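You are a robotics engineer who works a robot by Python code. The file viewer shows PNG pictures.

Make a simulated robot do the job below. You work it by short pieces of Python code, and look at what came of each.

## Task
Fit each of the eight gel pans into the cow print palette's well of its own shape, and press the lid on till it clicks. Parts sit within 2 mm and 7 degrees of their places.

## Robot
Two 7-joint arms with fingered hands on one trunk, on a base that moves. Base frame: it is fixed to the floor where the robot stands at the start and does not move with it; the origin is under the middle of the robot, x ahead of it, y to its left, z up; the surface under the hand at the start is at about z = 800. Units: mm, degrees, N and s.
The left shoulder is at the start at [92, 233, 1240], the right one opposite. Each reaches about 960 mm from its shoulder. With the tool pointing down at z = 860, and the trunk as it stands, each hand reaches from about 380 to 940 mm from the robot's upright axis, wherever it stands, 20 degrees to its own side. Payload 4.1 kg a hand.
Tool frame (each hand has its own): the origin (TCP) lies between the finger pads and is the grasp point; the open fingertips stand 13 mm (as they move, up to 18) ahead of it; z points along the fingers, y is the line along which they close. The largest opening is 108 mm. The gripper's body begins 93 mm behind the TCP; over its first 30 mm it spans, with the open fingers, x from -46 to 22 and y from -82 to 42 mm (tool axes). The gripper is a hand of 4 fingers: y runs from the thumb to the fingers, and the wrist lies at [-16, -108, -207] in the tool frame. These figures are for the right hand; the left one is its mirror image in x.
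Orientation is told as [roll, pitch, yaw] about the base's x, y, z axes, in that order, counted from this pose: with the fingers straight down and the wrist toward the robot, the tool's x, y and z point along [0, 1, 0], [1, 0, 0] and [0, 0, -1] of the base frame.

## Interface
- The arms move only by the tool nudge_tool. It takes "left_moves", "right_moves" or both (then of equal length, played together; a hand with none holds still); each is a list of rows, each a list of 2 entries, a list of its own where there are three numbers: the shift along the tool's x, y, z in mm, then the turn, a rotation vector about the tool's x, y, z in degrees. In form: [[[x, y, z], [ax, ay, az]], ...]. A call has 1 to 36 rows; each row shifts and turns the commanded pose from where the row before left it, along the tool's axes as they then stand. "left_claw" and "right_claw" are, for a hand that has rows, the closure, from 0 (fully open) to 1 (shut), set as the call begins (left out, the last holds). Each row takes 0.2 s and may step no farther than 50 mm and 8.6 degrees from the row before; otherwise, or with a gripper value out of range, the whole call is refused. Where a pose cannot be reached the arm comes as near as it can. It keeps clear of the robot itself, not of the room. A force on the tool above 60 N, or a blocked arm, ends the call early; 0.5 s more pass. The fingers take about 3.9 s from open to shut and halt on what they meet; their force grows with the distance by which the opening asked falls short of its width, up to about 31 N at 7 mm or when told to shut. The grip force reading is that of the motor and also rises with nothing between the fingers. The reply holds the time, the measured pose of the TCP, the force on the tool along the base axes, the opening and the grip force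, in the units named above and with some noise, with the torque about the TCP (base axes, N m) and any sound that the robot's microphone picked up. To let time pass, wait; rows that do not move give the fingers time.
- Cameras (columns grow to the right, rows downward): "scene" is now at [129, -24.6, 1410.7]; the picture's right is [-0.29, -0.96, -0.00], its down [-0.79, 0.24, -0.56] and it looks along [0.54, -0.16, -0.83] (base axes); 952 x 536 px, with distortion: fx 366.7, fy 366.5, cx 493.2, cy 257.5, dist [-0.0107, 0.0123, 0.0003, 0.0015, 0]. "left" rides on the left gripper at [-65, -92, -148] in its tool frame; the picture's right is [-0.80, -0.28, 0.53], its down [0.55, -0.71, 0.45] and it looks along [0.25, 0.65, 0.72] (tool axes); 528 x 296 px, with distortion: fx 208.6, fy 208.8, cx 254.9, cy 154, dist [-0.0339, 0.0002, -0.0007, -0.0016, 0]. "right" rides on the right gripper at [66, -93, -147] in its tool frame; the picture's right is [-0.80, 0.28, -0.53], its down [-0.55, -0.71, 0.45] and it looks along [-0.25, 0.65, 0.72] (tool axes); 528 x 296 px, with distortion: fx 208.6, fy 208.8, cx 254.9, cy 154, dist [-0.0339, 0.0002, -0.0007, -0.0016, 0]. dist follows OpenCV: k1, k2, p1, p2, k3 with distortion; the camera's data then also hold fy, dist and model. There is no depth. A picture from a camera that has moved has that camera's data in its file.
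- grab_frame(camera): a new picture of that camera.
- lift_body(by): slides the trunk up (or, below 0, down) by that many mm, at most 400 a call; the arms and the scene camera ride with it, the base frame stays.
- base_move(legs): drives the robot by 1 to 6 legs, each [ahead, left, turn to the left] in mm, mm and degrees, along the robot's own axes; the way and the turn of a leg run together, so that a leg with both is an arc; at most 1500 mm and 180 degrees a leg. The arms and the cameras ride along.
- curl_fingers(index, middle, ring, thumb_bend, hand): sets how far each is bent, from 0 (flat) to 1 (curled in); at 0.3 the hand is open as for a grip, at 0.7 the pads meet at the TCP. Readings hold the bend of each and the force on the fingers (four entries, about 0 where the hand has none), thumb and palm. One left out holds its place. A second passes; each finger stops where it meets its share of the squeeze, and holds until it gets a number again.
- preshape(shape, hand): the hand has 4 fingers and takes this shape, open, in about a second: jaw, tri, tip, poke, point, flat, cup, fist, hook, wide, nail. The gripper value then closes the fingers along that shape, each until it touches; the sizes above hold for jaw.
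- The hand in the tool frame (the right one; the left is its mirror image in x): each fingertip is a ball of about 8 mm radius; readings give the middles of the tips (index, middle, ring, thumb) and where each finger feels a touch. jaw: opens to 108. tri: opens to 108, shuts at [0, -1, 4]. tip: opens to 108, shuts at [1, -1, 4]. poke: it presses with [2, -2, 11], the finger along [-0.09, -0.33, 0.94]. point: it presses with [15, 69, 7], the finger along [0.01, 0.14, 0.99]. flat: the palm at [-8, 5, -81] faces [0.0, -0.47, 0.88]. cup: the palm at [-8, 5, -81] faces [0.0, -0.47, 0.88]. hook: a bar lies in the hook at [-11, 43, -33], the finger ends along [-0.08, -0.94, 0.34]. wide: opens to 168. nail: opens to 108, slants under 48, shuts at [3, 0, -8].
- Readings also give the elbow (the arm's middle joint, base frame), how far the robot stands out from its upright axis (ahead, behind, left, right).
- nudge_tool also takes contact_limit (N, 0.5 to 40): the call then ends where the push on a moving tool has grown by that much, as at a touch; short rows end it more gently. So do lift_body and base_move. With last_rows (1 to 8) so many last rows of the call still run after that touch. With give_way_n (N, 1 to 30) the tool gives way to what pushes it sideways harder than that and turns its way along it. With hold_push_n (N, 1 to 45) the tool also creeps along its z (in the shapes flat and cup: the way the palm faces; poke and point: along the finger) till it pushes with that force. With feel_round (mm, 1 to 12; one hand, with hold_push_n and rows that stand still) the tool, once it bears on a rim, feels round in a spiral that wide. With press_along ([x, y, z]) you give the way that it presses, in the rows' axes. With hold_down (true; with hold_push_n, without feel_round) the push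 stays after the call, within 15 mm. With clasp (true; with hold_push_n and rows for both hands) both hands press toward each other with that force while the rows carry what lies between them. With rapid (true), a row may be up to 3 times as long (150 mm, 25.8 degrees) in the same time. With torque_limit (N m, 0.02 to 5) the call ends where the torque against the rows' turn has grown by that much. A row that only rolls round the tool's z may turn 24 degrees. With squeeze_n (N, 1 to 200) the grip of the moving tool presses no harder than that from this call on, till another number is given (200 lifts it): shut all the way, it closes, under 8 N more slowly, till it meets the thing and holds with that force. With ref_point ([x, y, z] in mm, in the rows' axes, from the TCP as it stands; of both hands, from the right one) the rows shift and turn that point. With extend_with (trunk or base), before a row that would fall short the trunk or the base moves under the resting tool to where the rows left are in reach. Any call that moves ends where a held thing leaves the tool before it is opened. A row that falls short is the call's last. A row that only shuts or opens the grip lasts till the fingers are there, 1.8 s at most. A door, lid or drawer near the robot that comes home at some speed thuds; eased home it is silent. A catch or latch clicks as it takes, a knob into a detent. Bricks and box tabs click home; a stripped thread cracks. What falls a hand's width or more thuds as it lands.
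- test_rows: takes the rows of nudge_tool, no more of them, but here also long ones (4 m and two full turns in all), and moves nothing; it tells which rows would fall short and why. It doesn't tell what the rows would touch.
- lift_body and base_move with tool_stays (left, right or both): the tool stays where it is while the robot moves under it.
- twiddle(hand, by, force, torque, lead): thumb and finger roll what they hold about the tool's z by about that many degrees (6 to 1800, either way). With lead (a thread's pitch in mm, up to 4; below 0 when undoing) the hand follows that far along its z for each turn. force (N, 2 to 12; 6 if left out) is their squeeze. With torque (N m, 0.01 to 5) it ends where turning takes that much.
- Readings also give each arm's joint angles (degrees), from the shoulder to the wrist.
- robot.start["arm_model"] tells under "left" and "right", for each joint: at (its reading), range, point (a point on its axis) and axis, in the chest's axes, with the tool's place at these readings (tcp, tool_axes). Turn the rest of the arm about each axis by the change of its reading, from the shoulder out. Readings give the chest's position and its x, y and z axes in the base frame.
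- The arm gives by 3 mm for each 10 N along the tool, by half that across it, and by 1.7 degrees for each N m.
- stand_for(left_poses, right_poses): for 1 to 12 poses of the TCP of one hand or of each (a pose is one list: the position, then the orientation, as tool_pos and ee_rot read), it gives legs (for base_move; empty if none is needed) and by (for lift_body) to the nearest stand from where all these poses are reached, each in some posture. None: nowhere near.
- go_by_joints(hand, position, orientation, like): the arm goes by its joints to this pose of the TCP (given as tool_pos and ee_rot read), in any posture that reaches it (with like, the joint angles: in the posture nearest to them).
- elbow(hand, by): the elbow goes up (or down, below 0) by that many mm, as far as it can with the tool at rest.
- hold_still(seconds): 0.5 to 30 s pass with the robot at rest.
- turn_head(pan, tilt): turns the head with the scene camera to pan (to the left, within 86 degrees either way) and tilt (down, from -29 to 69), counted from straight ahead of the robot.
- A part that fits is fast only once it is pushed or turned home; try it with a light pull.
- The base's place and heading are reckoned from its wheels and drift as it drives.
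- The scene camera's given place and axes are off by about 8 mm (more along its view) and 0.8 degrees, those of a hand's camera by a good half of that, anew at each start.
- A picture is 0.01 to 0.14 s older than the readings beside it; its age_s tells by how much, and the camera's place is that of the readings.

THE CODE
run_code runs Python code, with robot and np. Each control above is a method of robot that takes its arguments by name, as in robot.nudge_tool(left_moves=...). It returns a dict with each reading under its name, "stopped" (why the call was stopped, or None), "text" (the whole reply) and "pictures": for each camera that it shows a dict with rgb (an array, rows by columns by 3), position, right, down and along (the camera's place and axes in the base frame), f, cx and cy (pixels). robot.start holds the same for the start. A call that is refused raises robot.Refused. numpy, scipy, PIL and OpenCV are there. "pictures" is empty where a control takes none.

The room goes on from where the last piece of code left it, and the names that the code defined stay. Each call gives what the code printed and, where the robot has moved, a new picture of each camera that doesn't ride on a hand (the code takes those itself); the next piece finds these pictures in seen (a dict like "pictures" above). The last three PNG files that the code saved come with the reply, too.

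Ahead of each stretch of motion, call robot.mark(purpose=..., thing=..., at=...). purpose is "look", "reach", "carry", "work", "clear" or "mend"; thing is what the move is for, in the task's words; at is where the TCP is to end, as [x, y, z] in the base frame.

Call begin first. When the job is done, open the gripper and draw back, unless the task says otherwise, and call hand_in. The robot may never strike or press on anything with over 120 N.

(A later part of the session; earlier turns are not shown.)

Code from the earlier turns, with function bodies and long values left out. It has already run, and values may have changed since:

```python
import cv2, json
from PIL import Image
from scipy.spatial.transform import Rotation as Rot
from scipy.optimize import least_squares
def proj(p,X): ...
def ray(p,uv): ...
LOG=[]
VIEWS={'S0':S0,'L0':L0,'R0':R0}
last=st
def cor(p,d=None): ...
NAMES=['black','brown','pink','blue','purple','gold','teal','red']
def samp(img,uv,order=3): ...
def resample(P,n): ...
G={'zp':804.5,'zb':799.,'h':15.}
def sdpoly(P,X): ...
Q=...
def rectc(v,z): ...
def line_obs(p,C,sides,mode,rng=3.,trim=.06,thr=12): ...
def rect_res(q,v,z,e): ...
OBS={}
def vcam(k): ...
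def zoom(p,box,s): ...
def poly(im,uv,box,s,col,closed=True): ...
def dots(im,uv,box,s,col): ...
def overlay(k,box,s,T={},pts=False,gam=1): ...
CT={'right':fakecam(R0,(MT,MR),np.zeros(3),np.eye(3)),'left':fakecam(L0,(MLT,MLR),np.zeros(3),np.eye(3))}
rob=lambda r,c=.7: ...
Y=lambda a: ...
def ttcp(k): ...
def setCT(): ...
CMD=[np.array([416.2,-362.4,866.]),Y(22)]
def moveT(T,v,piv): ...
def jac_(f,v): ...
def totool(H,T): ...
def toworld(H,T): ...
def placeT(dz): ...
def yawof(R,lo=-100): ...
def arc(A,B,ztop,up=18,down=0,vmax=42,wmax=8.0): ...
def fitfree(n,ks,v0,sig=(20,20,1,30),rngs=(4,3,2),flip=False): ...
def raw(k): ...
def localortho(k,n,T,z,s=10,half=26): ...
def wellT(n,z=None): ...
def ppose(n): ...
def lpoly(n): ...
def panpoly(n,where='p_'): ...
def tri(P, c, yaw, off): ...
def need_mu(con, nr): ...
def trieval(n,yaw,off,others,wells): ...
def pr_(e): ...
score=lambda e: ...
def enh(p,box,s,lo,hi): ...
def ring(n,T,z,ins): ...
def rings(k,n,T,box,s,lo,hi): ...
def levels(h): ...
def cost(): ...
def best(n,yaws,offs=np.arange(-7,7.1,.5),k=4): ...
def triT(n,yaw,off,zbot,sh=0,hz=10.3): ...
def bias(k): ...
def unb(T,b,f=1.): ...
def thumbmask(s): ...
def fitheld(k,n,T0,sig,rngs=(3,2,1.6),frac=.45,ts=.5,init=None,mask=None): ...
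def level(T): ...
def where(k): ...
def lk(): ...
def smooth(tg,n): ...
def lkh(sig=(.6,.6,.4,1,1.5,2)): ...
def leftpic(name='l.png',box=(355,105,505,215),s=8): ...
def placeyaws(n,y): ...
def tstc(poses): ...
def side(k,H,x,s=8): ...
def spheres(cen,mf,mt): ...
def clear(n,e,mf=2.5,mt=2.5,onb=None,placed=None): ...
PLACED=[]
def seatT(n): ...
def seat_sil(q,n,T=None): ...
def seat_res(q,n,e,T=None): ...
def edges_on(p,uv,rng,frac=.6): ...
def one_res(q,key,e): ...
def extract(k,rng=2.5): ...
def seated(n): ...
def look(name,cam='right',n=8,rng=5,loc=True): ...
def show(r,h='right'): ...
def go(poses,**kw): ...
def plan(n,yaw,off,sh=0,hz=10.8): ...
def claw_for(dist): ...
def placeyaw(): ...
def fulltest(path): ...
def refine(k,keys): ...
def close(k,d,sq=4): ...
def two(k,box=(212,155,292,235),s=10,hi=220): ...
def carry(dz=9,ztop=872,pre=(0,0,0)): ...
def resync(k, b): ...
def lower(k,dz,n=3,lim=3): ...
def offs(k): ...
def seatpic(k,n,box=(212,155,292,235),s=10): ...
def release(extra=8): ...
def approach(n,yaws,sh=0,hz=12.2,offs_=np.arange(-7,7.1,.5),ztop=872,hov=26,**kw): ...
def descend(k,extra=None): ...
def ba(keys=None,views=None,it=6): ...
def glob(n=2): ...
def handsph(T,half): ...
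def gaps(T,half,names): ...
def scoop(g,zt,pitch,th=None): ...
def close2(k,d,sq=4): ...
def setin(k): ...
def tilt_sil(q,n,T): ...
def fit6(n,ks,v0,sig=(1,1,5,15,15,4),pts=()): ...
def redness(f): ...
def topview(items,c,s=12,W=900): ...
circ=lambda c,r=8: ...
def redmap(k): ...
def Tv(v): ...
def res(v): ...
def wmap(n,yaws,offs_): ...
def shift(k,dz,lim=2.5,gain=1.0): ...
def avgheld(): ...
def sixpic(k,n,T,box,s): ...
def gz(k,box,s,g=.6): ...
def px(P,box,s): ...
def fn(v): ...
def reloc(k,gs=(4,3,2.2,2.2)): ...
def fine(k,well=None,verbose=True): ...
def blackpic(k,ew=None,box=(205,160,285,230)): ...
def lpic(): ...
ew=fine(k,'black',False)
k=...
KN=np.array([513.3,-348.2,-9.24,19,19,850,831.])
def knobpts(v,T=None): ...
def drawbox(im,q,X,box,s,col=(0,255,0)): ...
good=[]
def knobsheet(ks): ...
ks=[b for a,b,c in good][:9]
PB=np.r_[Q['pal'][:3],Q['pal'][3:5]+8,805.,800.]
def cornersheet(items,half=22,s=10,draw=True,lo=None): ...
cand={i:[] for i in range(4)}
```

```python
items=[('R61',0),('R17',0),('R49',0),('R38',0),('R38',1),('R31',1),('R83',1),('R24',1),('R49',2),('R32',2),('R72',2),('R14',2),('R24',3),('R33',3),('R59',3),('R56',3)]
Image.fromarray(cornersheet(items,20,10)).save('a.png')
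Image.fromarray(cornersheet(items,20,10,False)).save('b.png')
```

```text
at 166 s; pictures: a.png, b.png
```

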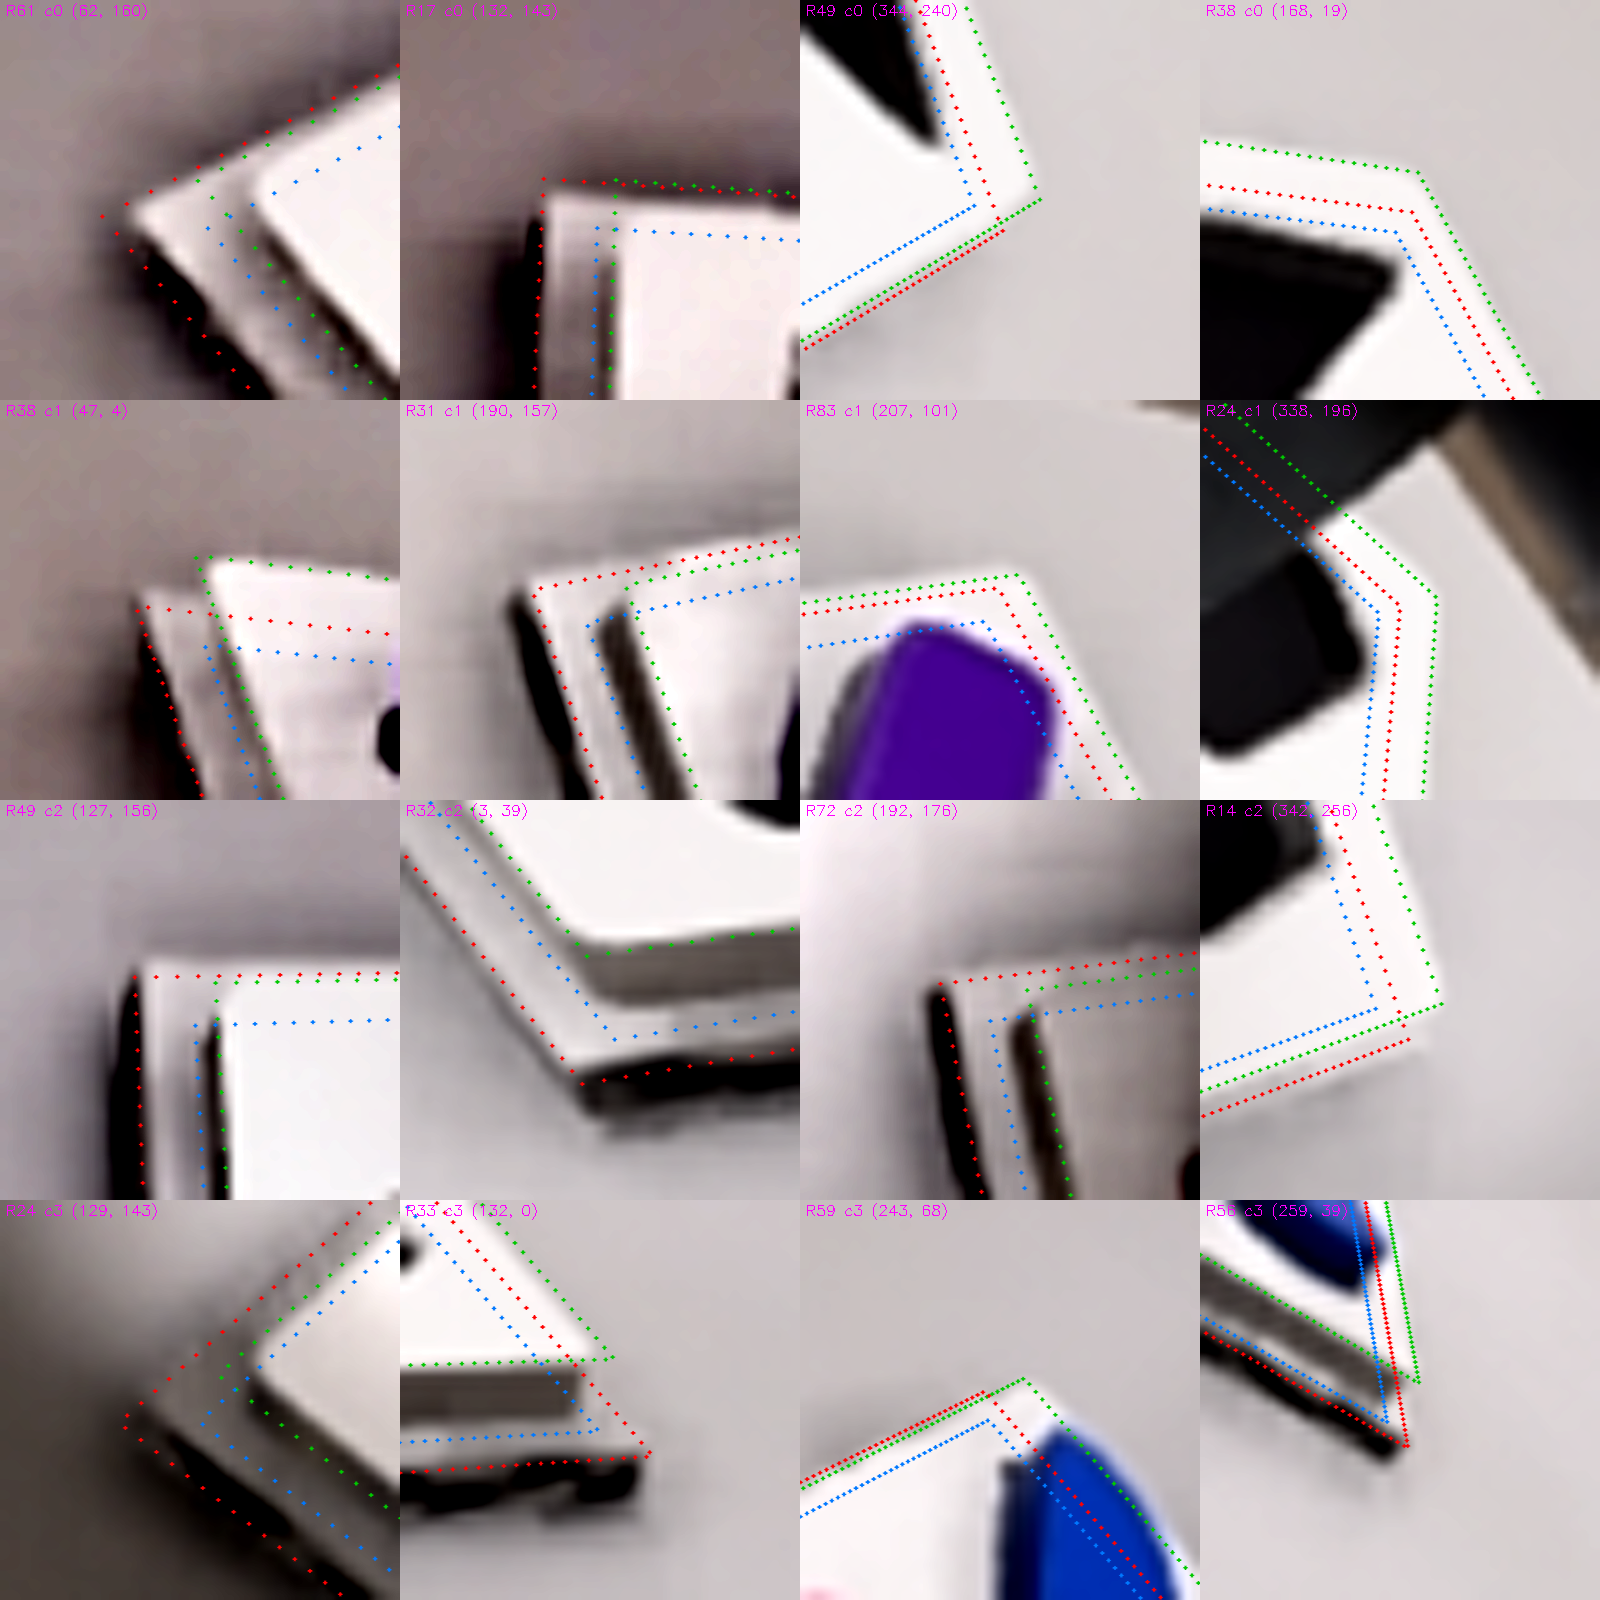

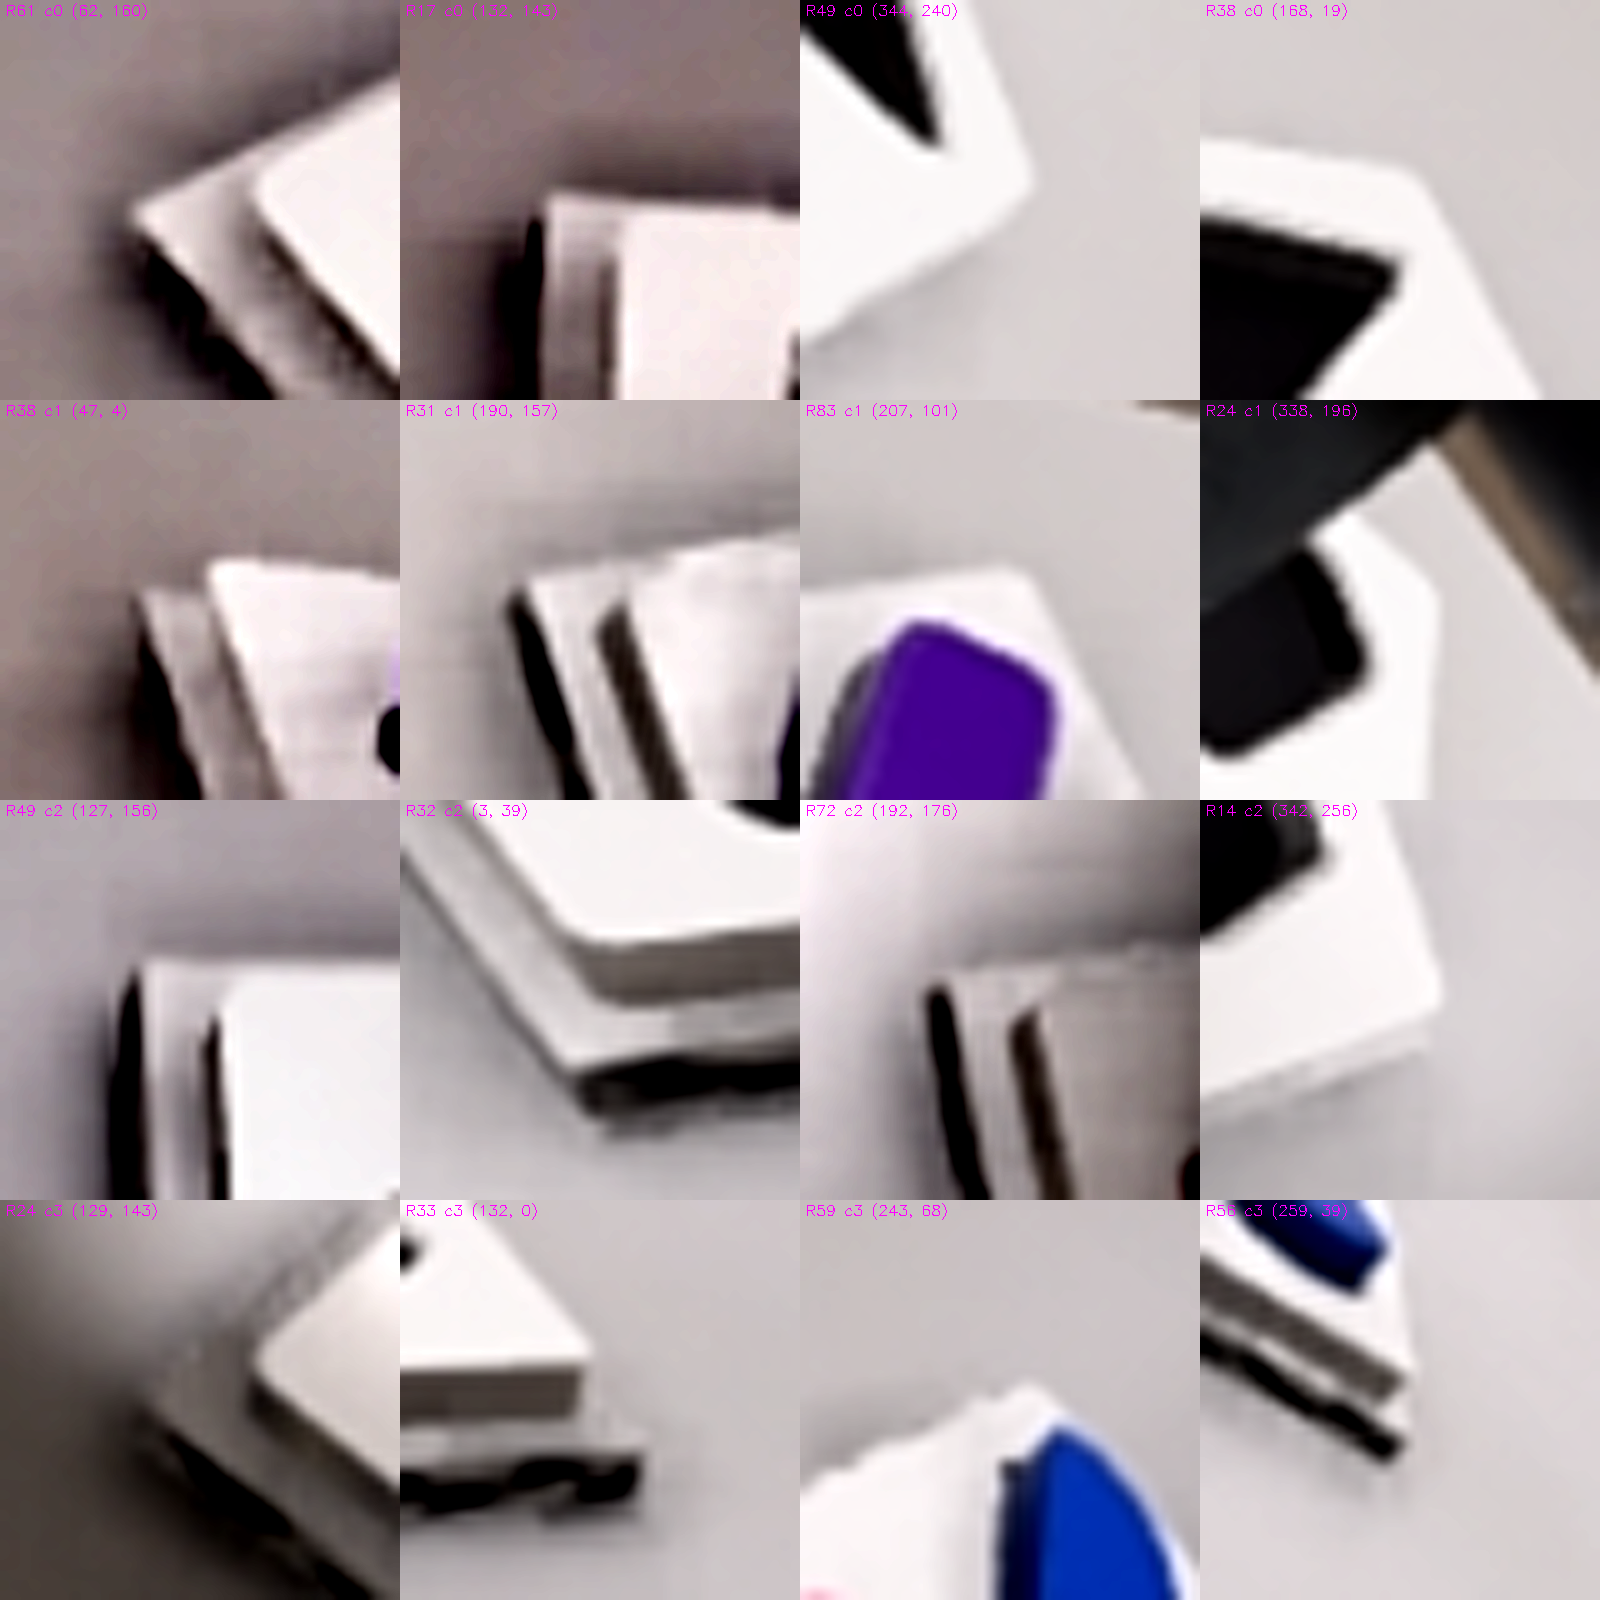

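```python
def cp(kk,ci,o,x,y): return (kk,ci,np.array(o)+np.array([x%400,y%400])/10-.45)
CB=[cp('R61',0,(62,160),130,213),cp('R17',0,(132,143),545,190),cp('R38',1,(47,4),138,590),cp('R31',1,(190,157),522,578),cp('R49',2,(127,156),138,960),cp('R32',2,(3,39),572,1075),cp('R72',2,(192,176),940,975),cp('R14',2,(342,256),1432,1043),cp('R24',3,(129,143),143,1408),cp('R33',3,(132,0),648,1450),cp('R56',3,(259,39),1410,1443)]
CTp=[cp('R61',0,(62,160),243,187),cp('R49',0,(344,240),1040,188),cp('R38',0,(168,19),1413,168),cp('R38',1,(47,4),203,556),cp('R83',1,(207,101),1023,563),cp('R24',1,(338,196),1441,590),cp('R32',2,(3,39),575,945),cp('R14',2,(342,256),1447,1005),cp('R24',3,(129,143),245,1365),cp('R33',3,(132,0),603,1360),cp('R59',3,(243,68),1030,1380)]
def fn(x):
    a=[proj(vcam(kk),rectc(x[:5],G['zp'])[[ci]])[0]-u for kk,ci,u in CTp]; b=[proj(vcam(kk),rectc(np.r_[x[:3],x[3:5]+2*x[5]],x[6])[[ci]])[0]-u for kk,ci,u in CB]; return np.concatenate(a+b)
f=least_squares(fn,np.r_[Q['pal'],4.5,807],loss='soft_l1',f_scale=.5); PX=f.x; print(PX); print(f.fun.reshape(-1,2).round(1).tolist())
def palobs(kk,x,rng=1.6):
    q=vcam(kk); p=raw(kk); m=p['occ'].copy()
    for n in VIEWS[kk].get('seated',[])+([] if 'seated' in VIEWS[kk] else []):
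        u=seat_sil(q,n)
        if u is not None: mm=np.zeros_like(m); cv2.fillPoly(mm,[u.round().astype(np.int32)],1); m|=cv2.dilate(mm,np.ones((7,7),np.uint8))
    p['occ']=m; C=rectc(x[:5],G['zp']); ts=[]
    for s in range(4):
        nn=(C[s]+C[(s+1)%4])/2-C.mean(0); nn/=np.linalg.norm(nn); ts.append(nn@(q['position']-C[s])/(q['position'][2]-G['zp']))
    return (line_obs(p,C,[s for s in range(4) if ts[s]<-.95 or ts[s]>.3],'fall',rng,thr=7),line_obs(p,rectc(np.r_[x[:3],x[3:5]+2*x[5]],x[6]),[s for s in range(4) if ts[s]>.25],'fall',rng,thr=14))
PV=['R14','R17','R21','R24','R28','R31','R32','R33','R35','R38','R43','R49','R57','R61','R65','R71','R77','R83']
for it in range(2):
    E={kk:palobs(kk,PX) for kk in PV}
    def fn2(x,det=False):
        o={}
        for kk,(a,b) in E.items():
            q=vcam(kk)
            if a is not None: r,s=rect_res(q,x[:5],G['zp'],a); o[kk,'t']=(r/s,a[:,4],r)
            if b is not None: r,s=rect_res(q,np.r_[x[:3],x[3:5]+2*x[5]],x[6],b); o[kk,'b']=(r/s,b[:,4],r)
        return o if det else np.r_[np.concatenate([v[0] for v in o.values()]),fn(x)]
    f=least_squares(fn2,PX,loss='soft_l1',f_scale=.4); PX=f.x; print(PX)
for a,(r,s,mm) in fn2(PX,True).items(): print(a,{int(i):(int((s==i).sum()),float(np.median(mm[s==i]).round(2))) for i in set(s)})
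```

```text
[548.01  17.62  11.01 115.19 230.44   4.38 806.16]
[[-1.9, 0.3], [-0.8, 0.1], [-0.3, 0.7], [-0.5, 0.4], [-0.8, 1.3], [-0.7, 0.6], [0.5, 0.7], [-0.8, 0.2], [-0.8, -0.2], [-0.5, -0.3], [0.1, 0.8], [-1.4, 0.5], [0.5, -0.7], [-0.7, 0.5], [1.2, 0.9], [-0.0, 0.4], [-0.4, -0.1], [0.4, -0.2], [-1.4, 0.2], [-1.1, -0.4], [-0.3, -0.2], [-0.4, -0.4]]
[547.61  17.96  11.08 115.36 231.64   4.05 805.79]
[547.56  17.95  11.09 115.43 231.64   4.03 805.73]
('R14', 't') {2: (22, 2.02)}
('R17', 't') {2: (21, 0.04)}
('R21', 't') {0: (32, -0.12), 1: (21, 1.0), 3: (59, -0.01)}
('R21', 'b') {3: (60, -0.02)}
('R24', 't') {0: (32, -0.08), 1: (20, 0.38), 3: (52, -0.09)}
('R24', 'b') {3: (57, -0.09)}
('R28', 't') {1: (20, -0.86), 3: (3, 1.89)}
('R28', 'b') {1: (31, -0.56)}
('R31', 't') {1: (20, 0.37), 3: (15, 0.56)}
('R31', 'b') {1: (20, 0.5)}
('R32', 't') {2: (38, -0.42)}
('R32', 'b') {1: (3, -0.44), 2: (36, -0.54)}
('R33', 't') {2: (38, 0.65), 3: (1, 0.35)}
('R33', 'b') {2: (39, 0.26)}
('R35', 't') {0: (30, -0.05)}
('R38', 't') {0: (29, 0.07)}
('R43', 't') {0: (16, 0.25)}
('R49', 't') {0: (17, 0.41)}
('R65', 't') {0: (18, 0.38), 2: (32, -0.19)}
('R65', 'b') {2: (32, 0.0)}
('R71', 't') {0: (23, 0.47), 2: (26, -0.09)}
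('R71', 'b') {2: (24, 0.07)}
at 166 s; pictures: none, as the robot has not moved
```

```python
PAL=np.array([547.75,17.8,11.07,115.3,231.3]); ZL=805.9; Q['pal']=PAL.copy()
def band_obs(p,q,C,occ,rng=9,sides=range(4),trim=.06,thr=25):
    # both edges of the purple frame along each side of the rectangle C (world or tool points, camera q in the same frame)
    H,W=p['rgb'].shape[:2]; t=np.arange(-rng,rng+.01,.1); out=[]
    for s in sides:
        A,B=C[s],C[(s+1)%4]; u=np.linspace(trim,1-trim,int(np.linalg.norm(B-A)/2.5)); X=A+(B-A)*u[:,None]
        ok=((X-q['position'])@q['along'])/np.linalg.norm(X-q['position'],axis=1)>.5
        uv=proj(q,X); tg=proj(q,X+(B-A)*.001)-uv; N=np.c_[tg[:,1],-tg[:,0]]; N/=np.linalg.norm(N,axis=1,keepdims=True)
        N*=np.sign(((proj(q,X+((A+B)/2-C.mean(0))*.01)-uv)*N).sum(1))[:,None]
        ok&=(uv[:,0]>rng)&(uv[:,0]<W-rng-1)&(uv[:,1]>rng)&(uv[:,1]<H-rng-1)&(samp(occ.astype(np.float32),np.clip(uv,0,2000),1)<.01)
        if not ok.any(): continue
        uv,N=uv[ok],N[ok]; pr=samp(p['f32'],uv[:,None]+N[:,None]*t[None,:,None])
        for i in range(len(uv)):
            c=pr[i]; d=c[:,2]-c[:,1]; j=d.argmax()
            if d[j]<thr or d[0]>.25*d[j] or d[-1]>.25*d[j]: continue
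            a=j-np.argmax(d[j::-1]<(d[j]+d[0])/2); b=j+np.argmax(d[j:]<(d[j]+d[-1])/2); g=np.gradient(c[:,1]); ee=[]
            for m,sg in((a,-1),(b,1)):
                w=np.clip(g*sg,0,None)*(np.abs(np.arange(len(t))-m)<=13)
                if w.max()*10<6: break
                w=np.clip(w-.5*w.max(),0,None); ee.append(np.r_[uv[i]+N[i]*(w@t/w.sum()),N[i],s,sg])
            if len(ee)==2: out+=ee
    return np.array(out) if len(out)>=8 else None
def band_res(q,T,g,e):
    # g: outer x, outer y, width, height, edge bias ; T: centre of the lid's top face
    s=e[:,4].astype(int); nn=np.array([[0,1],[-1,0],[0,-1],[1,0]])[s]; off=np.array([g[1],g[0],g[1],g[0]])[s]/2; o=T[1].T@(q['position']-T[0]); rs=[]
    for kx in(0,.5):
        v=ray(q,e[:,:2]+kx*e[:,2:4])@T[1]; D=np.stack([((o[:2]+v[:,:2]*((z-o[2])/v[:,2:3]))*nn).sum(1)-off for z in(0,-g[3])],1)
        rs.append(np.where(e[:,5]>0,D.min(1),D.max(1)+g[2]))
    return rs[0]/(np.abs(rs[1]-rs[0])*2)-g[4]*e[:,5]
Rz=lambda a:Rot.from_euler('z',a,degrees=True).as_matrix()
LV=['R8','R25','R27','R39','R54','R55','R62','R64','R73','R75']
E={kk:band_obs(VIEWS[kk],vcam(kk),rectc(Q['lid'],Q['lid'][5]),VIEWS[kk]['occ']) for kk in LV}
fn3=lambda x:np.concatenate([band_res(vcam(kk),(x[:3],Rz(x[3])),x[4:],e) for kk,e in E.items() if e is not None])
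f=least_squares(fn3,[513.3,-348.2,831,-9.24,123.5,239.5,3.5,3,0],loss='soft_l1',f_scale=.4); print(f.x,np.median(np.abs(f.fun)),len(f.fun)); LX=f.x
for kk,e in E.items():
    if e is not None: r=band_res(vcam(kk),(LX[:3],Rz(LX[3])),LX[4:],e); print(kk,{(int(s),int(g)):float(np.median(r[(e[:,4]==s)&(e[:,5]==g)]).round(2)) for s in set(e[:,4]) for g in(-1,1)})
ims=[]
for kk,box in(('R73',(60,65,160,145)),('R54',(105,30,205,110))):
    im=enh(VIEWS[kk],box,8,40,230); v=np.r_[LX[:2],LX[3:6]]
    for dv,z,col in((0,G['zb'],(0,255,0)),(-6,G['zb'],(255,0,0)),(0,LX[2],(0,255,0))): dots(im,proj(vcam(kk),resample(rectc(v+[0,0,0,dv,dv],z),300)).clip(-1000,2000),box,8,col)
    ims.append(im)
Image.fromarray(np.hstack(ims)).save('a.png')
```

```text
[ 513.15 -348.59  828.32   -9.25  124.    239.77    3.47   -1.12    0.82] 0.22355489156427133 2656
R8 {(0, -1): -0.26, (0, 1): 0.18, (1, -1): 0.2, (1, 1): -0.03, (3, -1): -0.48, (3, 1): 0.45}
R25 {(0, -1): -0.1, (0, 1): 0.37, (1, -1): -0.26, (1, 1): -0.37, (2, -1): -1.02, (2, 1): 0.14, (3, -1): 0.19, (3, 1): 0.09}
R27 {(0, -1): -0.44, (0, 1): 0.33, (1, -1): -0.26, (1, 1): -0.06, (3, -1): -0.25, (3, 1): -0.24}
R39 {(0, -1): 0.15, (0, 1): 0.35, (3, -1): 0.09, (3, 1): -0.19}
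R54 {(0, -1): -0.45, (0, 1): -0.01, (1, -1): 0.18, (1, 1): -0.04, (3, -1): -0.07, (3, 1): -0.37}
R55 {(0, -1): -0.45, (0, 1): 0.04, (1, -1): 0.62, (1, 1): 0.09, (3, -1): 0.04, (3, 1): -0.25}
R62 {(2, -1): -0.42, (2, 1): -0.23, (3, -1): 0.11, (3, 1): -0.02}
R64 {(2, -1): 0.29, (2, 1): -0.11, (3, -1): 0.31, (3, 1): 0.13}
R73 {(1, -1): 0.06, (1, 1): -0.24, (2, -1): -0.21, (2, 1): 0.03}
R75 {(1, -1): 0.46, (1, 1): -0.08, (2, -1): 0.4, (2, 1): 0.04}
at 166 s; pictures: a.png
```

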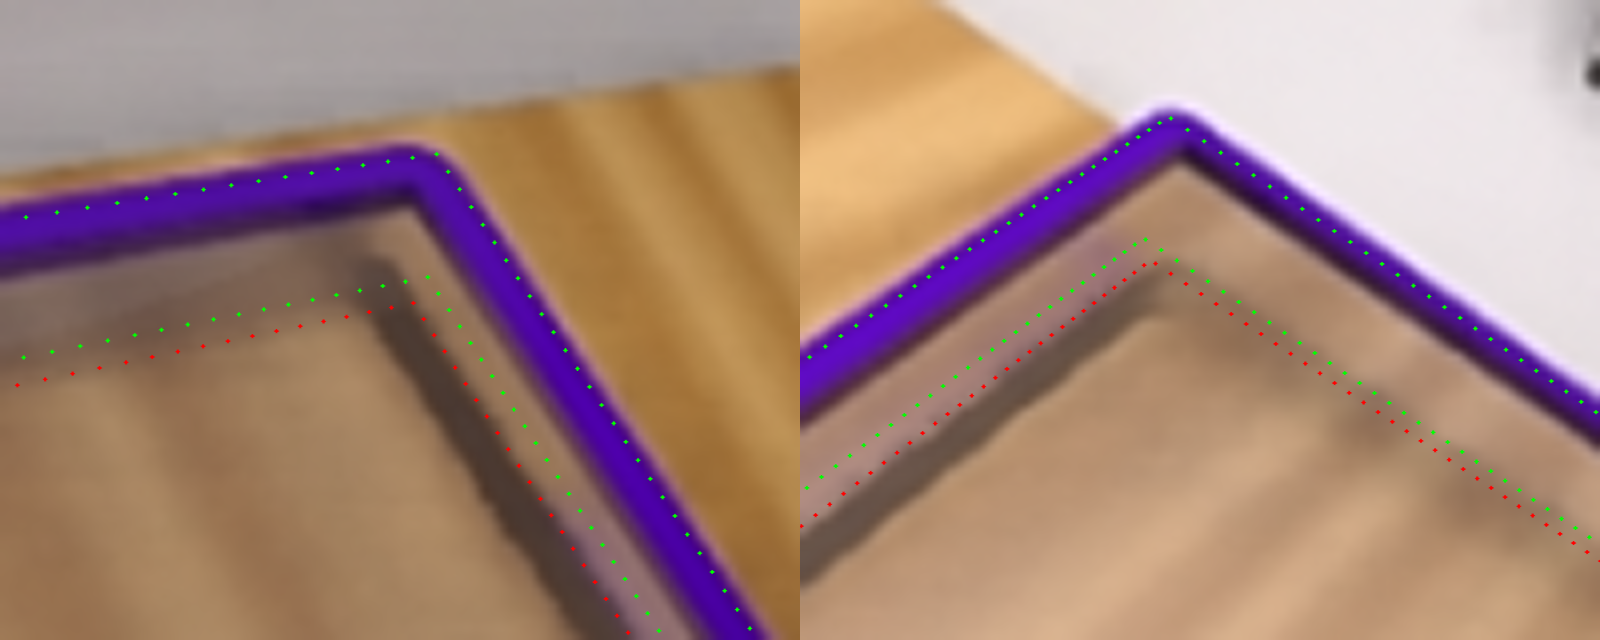

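```python
fn4=lambda x:fn3(np.r_[x,.45])
f=least_squares(fn4,[513.3,-348.2,831,-9.24,123.5,239.5,3.5,2],loss='soft_l1',f_scale=.4); print(f.x,np.median(np.abs(f.fun))); LX=np.r_[f.x,.45]; LG=LX[4:]
ims=[]
for yaw in(170.76,80.76):
    T=(np.array([513.2,-348.4,846.5]),Y(yaw)); T2=(np.r_[PAL[:2],845.],Y(yaw+20.3))
    p1=arc(tuple(CMD),(T[0]+[0,0,26],T[1]),880,up=16,down=4); p2=arc(T,(T2[0]+[0,0,25],T2[1]),885,up=20,down=10,vmax=30)
    print(yaw,len(p1),len(p2),tstc(p1[2::3]+[p1[-1],T]+p2[2::3]+[p2[-1],T2]))
    im=cv2.resize(VIEWS['R83']['rgb'],None,fx=1.5,fy=1.5); C=(resample(rectc(np.r_[LX[:2],LX[3:6]],LX[2]),300)-T[0])@T[1]; c=cor(CT['right']); ok=((C-c['position'])@c['along'])/np.linalg.norm(C-c['position'],axis=1)>.45
    dots(im,proj(c,C[ok]),(0,0,528,296),1.5,(255,0,255)); ims.append(im)
Image.fromarray(np.hstack(ims)).save('a.png')
print([ (round(l['right_gripper_width'],1),np.array(l['right_fingertips'])[[0,1,3]].tolist()) for l in LOG if l.get('right_shape')=='tri' and l['right_gripper_width']<16][:6])
X=np.array([l['right_fingertips'] for l in LOG if l.get('right_shape')=='tri' and l['right_gripper_width']<20]); print(X.mean(0),len(X))
```

```text
[ 513.16 -348.57  829.69   -9.25  124.33  240.11    3.85    1.53] 0.20965359124063093
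170.76 16 17 None
80.76 16 17 None
[(15.9, [[10.9, 13.2, 4.9], [-8.9, 14.5, 3.9], [0.2, -16.6, 2.8]]), (14.5, [[10.9, 13.2, 4.9], [-8.9, 14.5, 3.9], [0.2, -16.6, 2.8]]), (14.5, [[10.9, 13.2, 4.9], [-8.9, 14.5, 3.9], [0.2, -16.6, 2.8]]), (14.5, [[10.9, 13.2, 4.9], [-8.9, 14.5, 3.9], [0.2, -16.6, 2.8]]), (14.7, [[9.3, 5.4, 4.4], [-9.6, 18.6, 3.9], [-1.3, -17.3, 2.4]]), (13.7, [[9.9, 14.7, 5.1], [-9.6, 16.0, 4.2], [0.2, -17.6, 3.7]])]
[[  9.75  15.74   4.53]
 [ -9.62  16.89   4.29]
 [-26.87  -6.07 -66.26]
 [ -0.49 -18.28   3.05]] 32
at 166 s; pictures: scene, a.png
```

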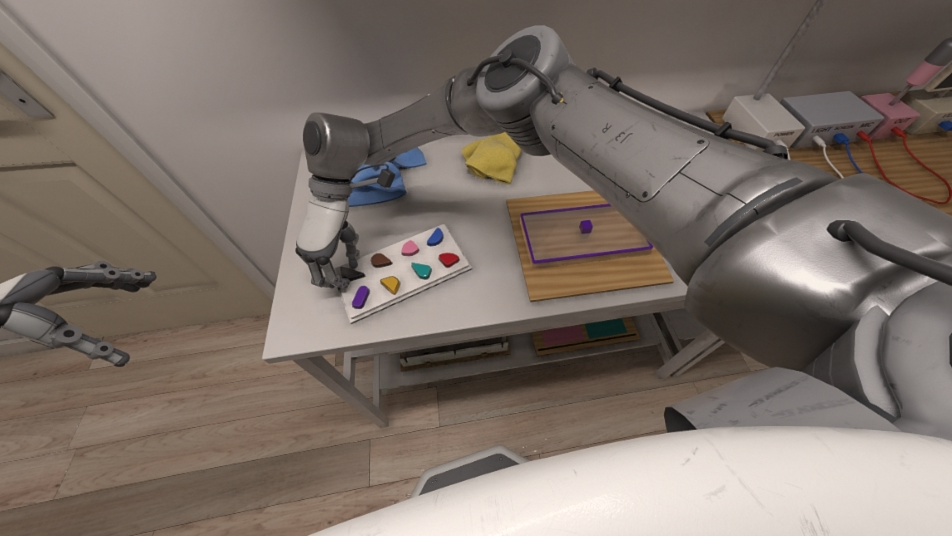

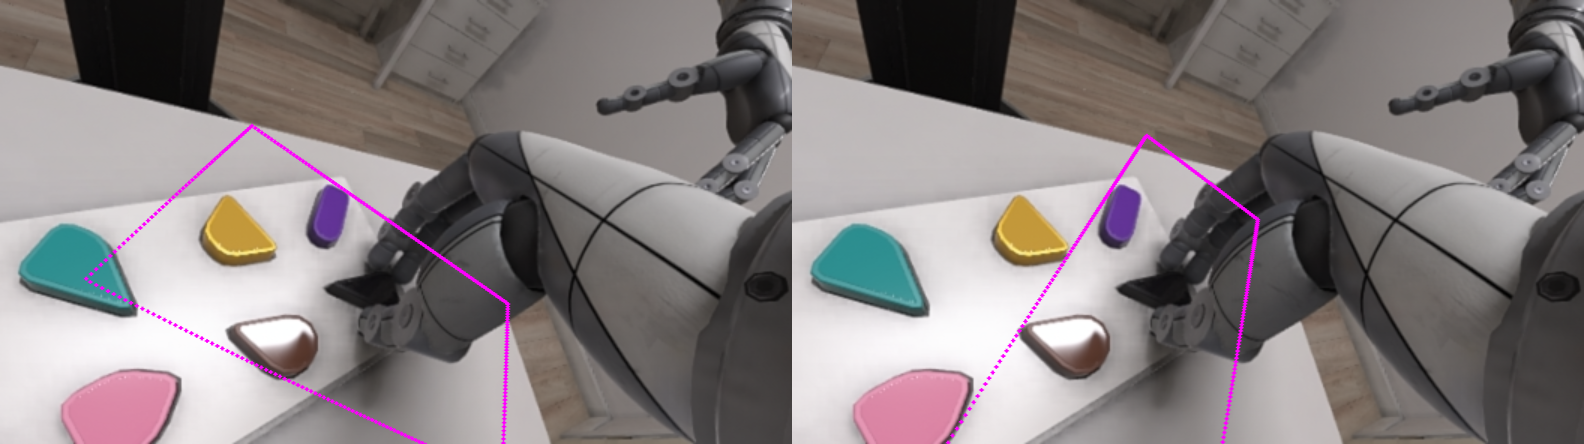

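```python
KR=Y(170.75); KT=(np.array([513.2,-348.45,846.6])+KR@np.array([-.05,.5,0]),KR)
path=arc(tuple(CMD),(KT[0]+[0,1.5,22],KT[1]),882,up=16,down=3); bad=tstc(path+[KT]); print(len(path),bad)
if not bad:
    robot.mark(purpose='reach',thing='lid',at=KT[0].tolist())
    r=go(path,right_claw=claw_for(43)); k=lk(); print('to go',KT[0]-ttcp(k)[0])
    im=overlay(k,(0,0,528,296),3); drawbox(im,vcam(k),knobpts(KN),(0,0,528,296),3); Image.fromarray(im).save('r.png')
    look('S84','scene',n=14); look('L84','left',n=14); leftpic()
```

```text
16 None
t 169.5 stop None | pos [509.6, -351.7, 865.6] [-0.3, -0.2, 170.8] F [-0.2, 0.4, 0.6] w 26.5 ff [0.0, 0.1, 0.0, 0.1, 0.0, 0.0] j [  84   62 -118   79  -50   82   23]
   tips [[8.8, 20.5, 4.6], [-10.1, 21.2, 3.7], [-1.2, -21.1, 2.7]] touch None chest z 1215.4
R84 tcp [ 509.15 -347.88  865.7 ] [ -0.2   -0.09 170.85] vs cmd [-3.57 -1.06 -2.9 ] [-0.2  -0.09  0.1 ] v [ 0.95 -0.28  0.77 -0.03 -0.13 -0.05] sd [0.24 0.22 0.11] n 493 mad 0.16
to go [  3.57  -0.44 -19.1 ]
at 169 s; pictures: scene, r.png, l.png
```

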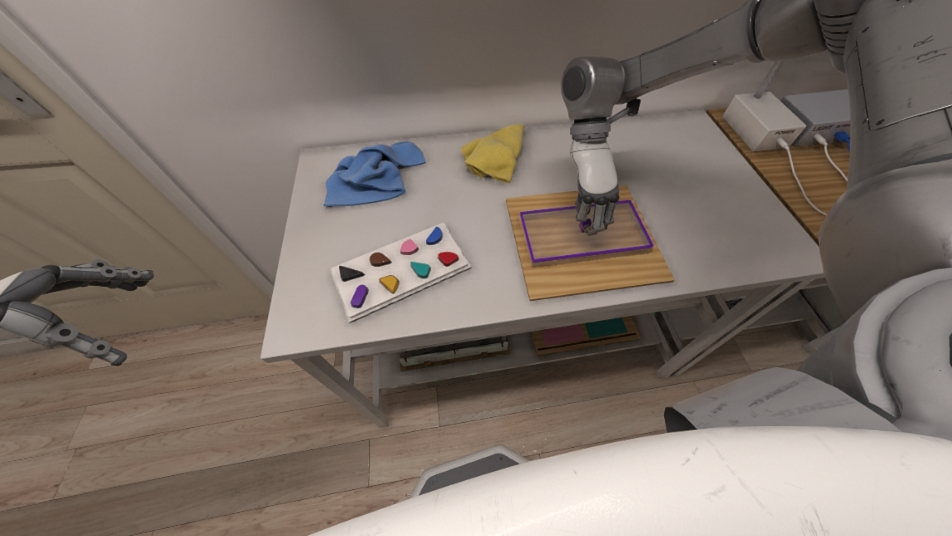

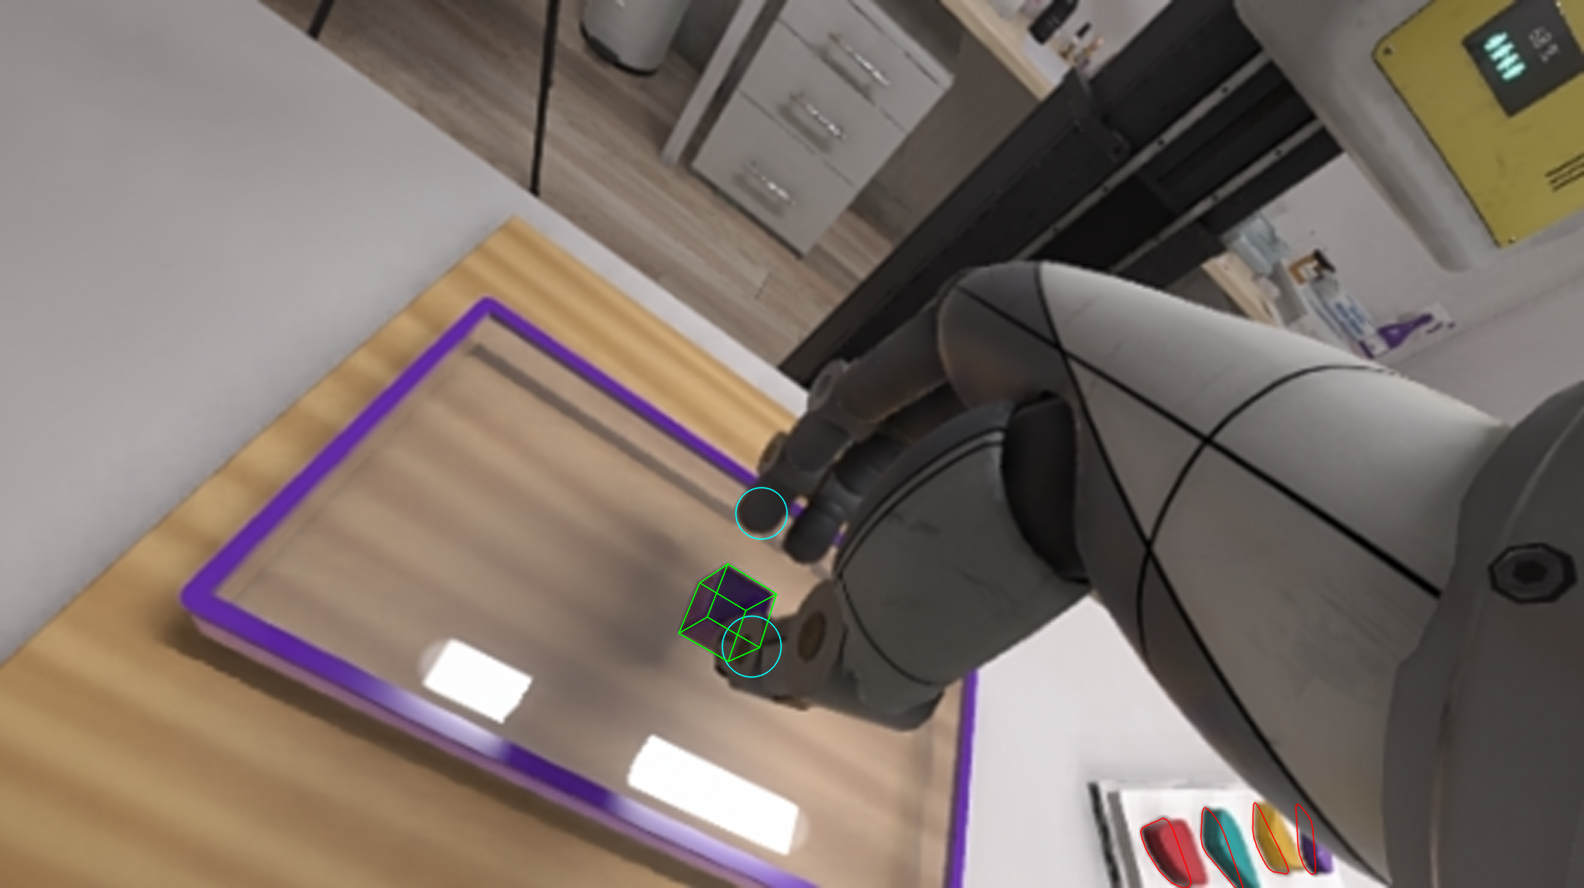

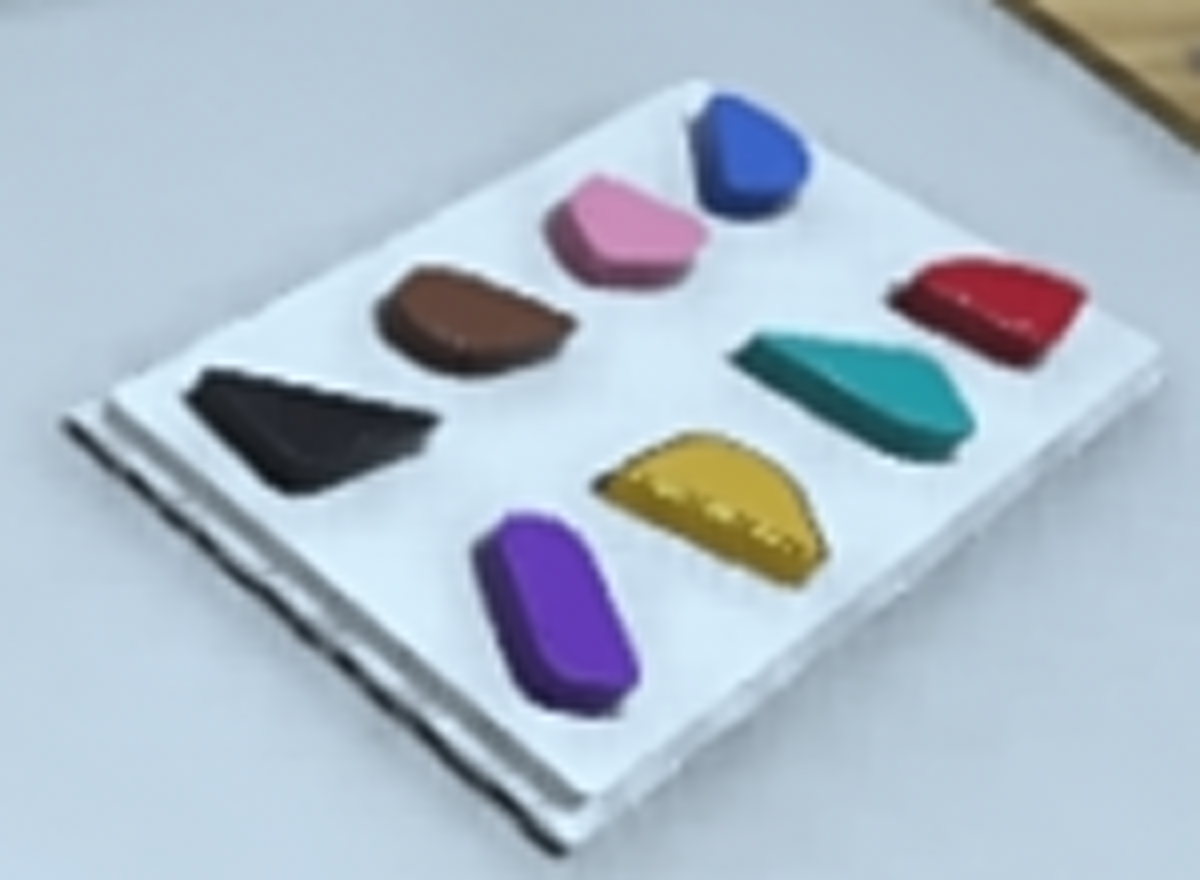

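```python
def seatcheck(ks):
    dil={kk:np.median(np.concatenate([one_res(vcam(kk),a,e)[0]/s for a,(e,s) in OBS[kk].items() if a[:2]=='s_'])) for kk in ks}; print(dil)
    for n in NAMES:
        w=Q['w_'+n]; T0=(np.array([w[0],w[1],G['zp']-6.31]),Rz(w[2])); piv=T0[0]+[0,0,3]; E=[(kk,OBS[kk]['s_'+n][0]) for kk in ks if 's_'+n in OBS[kk]]
        fn=lambda v:np.r_[np.concatenate([rob(sdpoly(tilt_sil(vcam(kk),n,moveT(T0,v,piv)),e[:,:2])-dil[kk])/.6 for kk,e in E]),v/[.5,.5,4,8,8,3]]
        f=least_squares(fn,np.zeros(6),jac=lambda v:np.stack([(fn(v+.15*e)-fn(v-.15*e))/.3 for e in np.eye(6)],1),max_nfev=5); print(n,[a for a,_ in E],'shift',f.x[:3].round(1),'turn',f.x[3:].round(1))
seatcheck(['S84','L84','R83','R84'])
ims=[]
for kk,box,s in(('S84',(325,220,475,325),6),('L84',(355,108,505,213),6)):
    im=gz(kk,box,s,1)
    for n in NAMES: poly(im,seat_sil(vcam(kk),n),box,s,(0,255,0))
    ims.append(im)
Image.fromarray(np.hstack(ims)).save('a.png')
```

```text
{'S84': np.float64(0.0736235135035187), 'L84': np.float64(-0.06745426016739006), 'R83': np.float64(0.6126148584177279), 'R84': np.float64(-0.1463730387674284)}
black ['S84', 'L84'] shift [-0.3 -0.4 -0.8] turn [ 1.3 -0.1  0. ]
brown ['S84', 'L84', 'R83'] shift [ 0.3 -0.9 -1.1] turn [ 2.7 -3.  -0.1]
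pink ['S84', 'L84', 'R83'] shift [-0.3 -0.2 -0.4] turn [-0.8 -2.4  1.3]
blue ['S84', 'L84'] shift [-0.  -0.1 -1.1] turn [-0.5 -1.2 -1.3]
purple ['S84', 'L84', 'R83', 'R84'] shift [ 0.5 -0.1 -0.7] turn [ 1.2 -0.6  0.1]
gold ['S84', 'L84', 'R83', 'R84'] shift [-0.2  0.2 -0.3] turn [ 0.7  0.1 -0.1]
teal ['S84', 'L84', 'R83', 'R84'] shift [ 0.5  0.1 -0.5] turn [-4.3 -0.6  0.9]
red ['S84', 'L84', 'R84'] shift [-0.2  0.2 -0.9] turn [ 0.3 -0.  -0. ]
at 169 s; pictures: a.png
```

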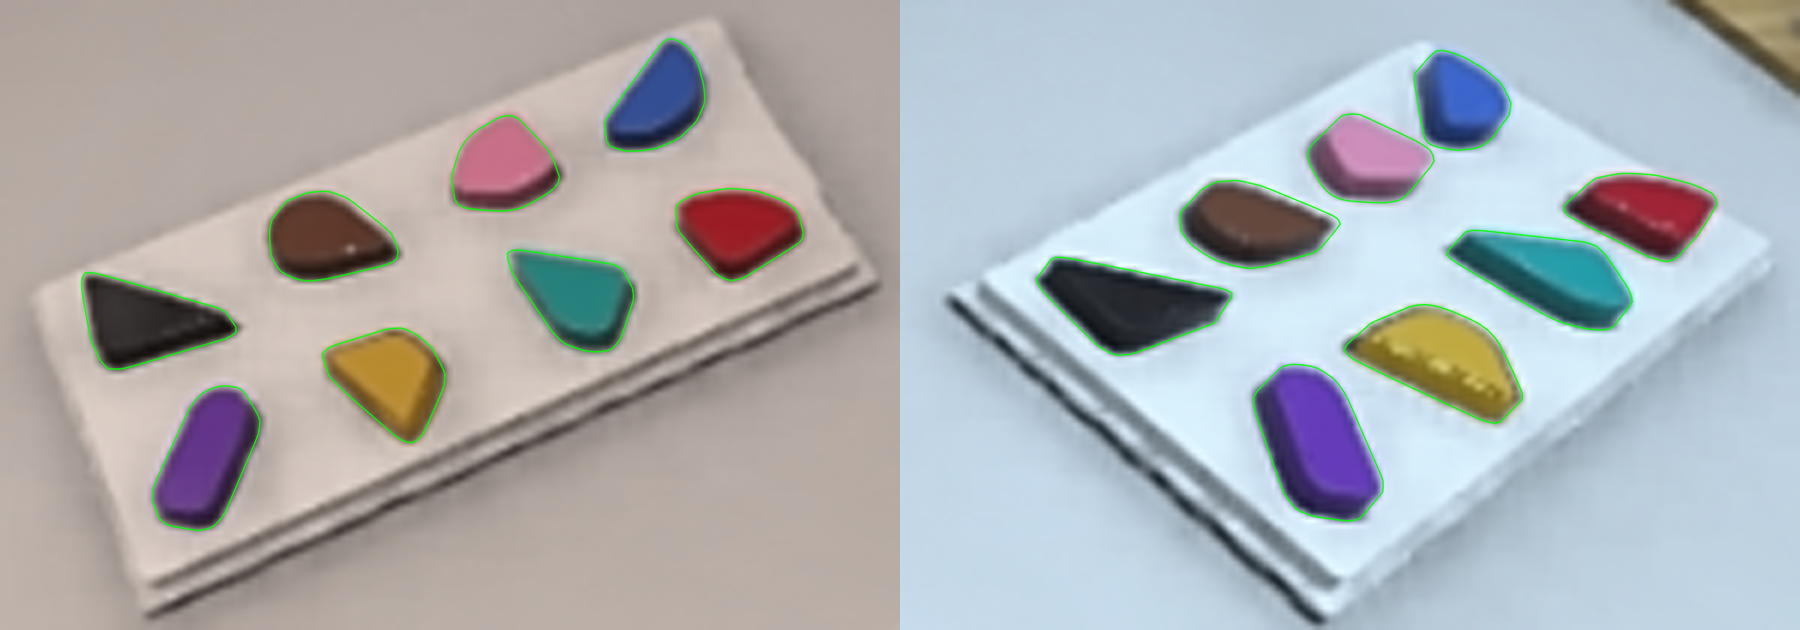

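```python
def lidin(k,T0,rngs=(9,8),sig=(5,5,5,5,5,5),verbose=True):
    # pose of the lid's top in the tool frame, from the right hand's picture
    p=VIEWS[k]; c=cor(CT['right']); v=np.zeros(6); piv=T0[0]; C0=rectc(np.r_[0,0,0,LG[:2]-LG[2]],-LG[3]/2)
    for g in rngs:
        T=moveT(T0,v,piv); e=band_obs(p,c,C0@T[1].T+T[0],p['occ'],g)
        f=least_squares(lambda v:np.r_[rob(band_res(c,moveT(T0,v,piv),LG,e))/.6,v/sig],v,jac=lambda v:jac_(lambda v:np.r_[rob(band_res(c,moveT(T0,v,piv),LG,e))/.6,v/sig],v)); v=f.x
    T=moveT(T0,v,piv); r=band_res(c,T,LG,e)
    if verbose: print(k,'lid in hand',T[0],'change',v,'sd',np.sqrt(np.diag(np.linalg.inv(f.jac.T@f.jac))),{(int(s),int(g)):float(np.median(r[(e[:,4]==s)&(e[:,5]==g)]).round(1)) for s in set(e[:,4]) for g in(-1,1)},len(e))
    return T
LW=(LX[:3].copy(),Rz(LX[3])); TL=lidin(k,totool(ttcp(k),LW))
b=bias(k); tg=unb(KT,b); print(tg[0]-CMD[0])
r=go([(tg[0]+[0,0,13],tg[1]),(tg[0]+[0,0,5],tg[1]),tg],contact_limit=3); k=lk()
if r['stopped']: resync(k,b)
print('left to go',KT[1].T@(KT[0]-ttcp(k)[0])); TL=lidin(k,totool(ttcp(k),LW))
box=(205,140,315,240); im=overlay(k,box,7,gam=.5); drawbox(im,vcam(k),knobpts(KN),box,7); Image.fromarray(np.hstack([im,gz(k,box,7,.5)])).save('b.png')
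```

```text
R84 lid in hand [ 0.02 -3.97 36.73] change [-0.16  0.15  0.73  0.09 -0.02  0.17] sd [0.2  0.09 0.24 0.27 0.22 0.07] {(0, -1): -0.3, (0, 1): 0.4, (1, -1): -0.4, (1, 1): 0.3, (2, -1): 0.1, (2, 1): -0.0, (3, -1): -0.9, (3, 1): 0.3} 338
[  3.57  -0.44 -19.1 ]
t 170.9 stop None | pos [516.3, -351.1, 847.8] [-0.3, -0.2, 170.7] F [0.7, 0.0, -1.1] w 26.5 ff [0.0, 0.0, 0.0, 0.1, 0.0, 0.0] j [  82   60 -118   76  -50   82   22]
   tips [[8.8, 20.5, 4.6], [-10.1, 21.2, 3.7], [-1.2, -21.1, 2.7]] touch None chest z 1215.4
R85 tcp [ 515.84 -348.1   847.23] [ -0.2   -0.12 170.79] vs cmd [-0.44 -0.83 -2.27] [-0.39 -0.21  0.14] v [ 0.49  1.3   1.29  0.11 -0.06  0.02] sd [0.26 0.2  0.11] n 447 mad 0.13
left to go [0.72 3.05 0.63]
R85 lid in hand [ 0.87  2.85 18.09] change [-0.09  0.31  0.55  0.26 -0.05  0.03] sd [0.2  0.14 0.2  0.23 0.2  0.09] {(0, -1): -0.3, (0, 1): 0.4, (1, -1): -0.4, (1, 1): 0.3, (2, -1): 0.2, (2, 1): -0.1, (3, -1): -0.9, (3, 1): 0.5} 272
at 171 s; pictures: scene, b.png
```

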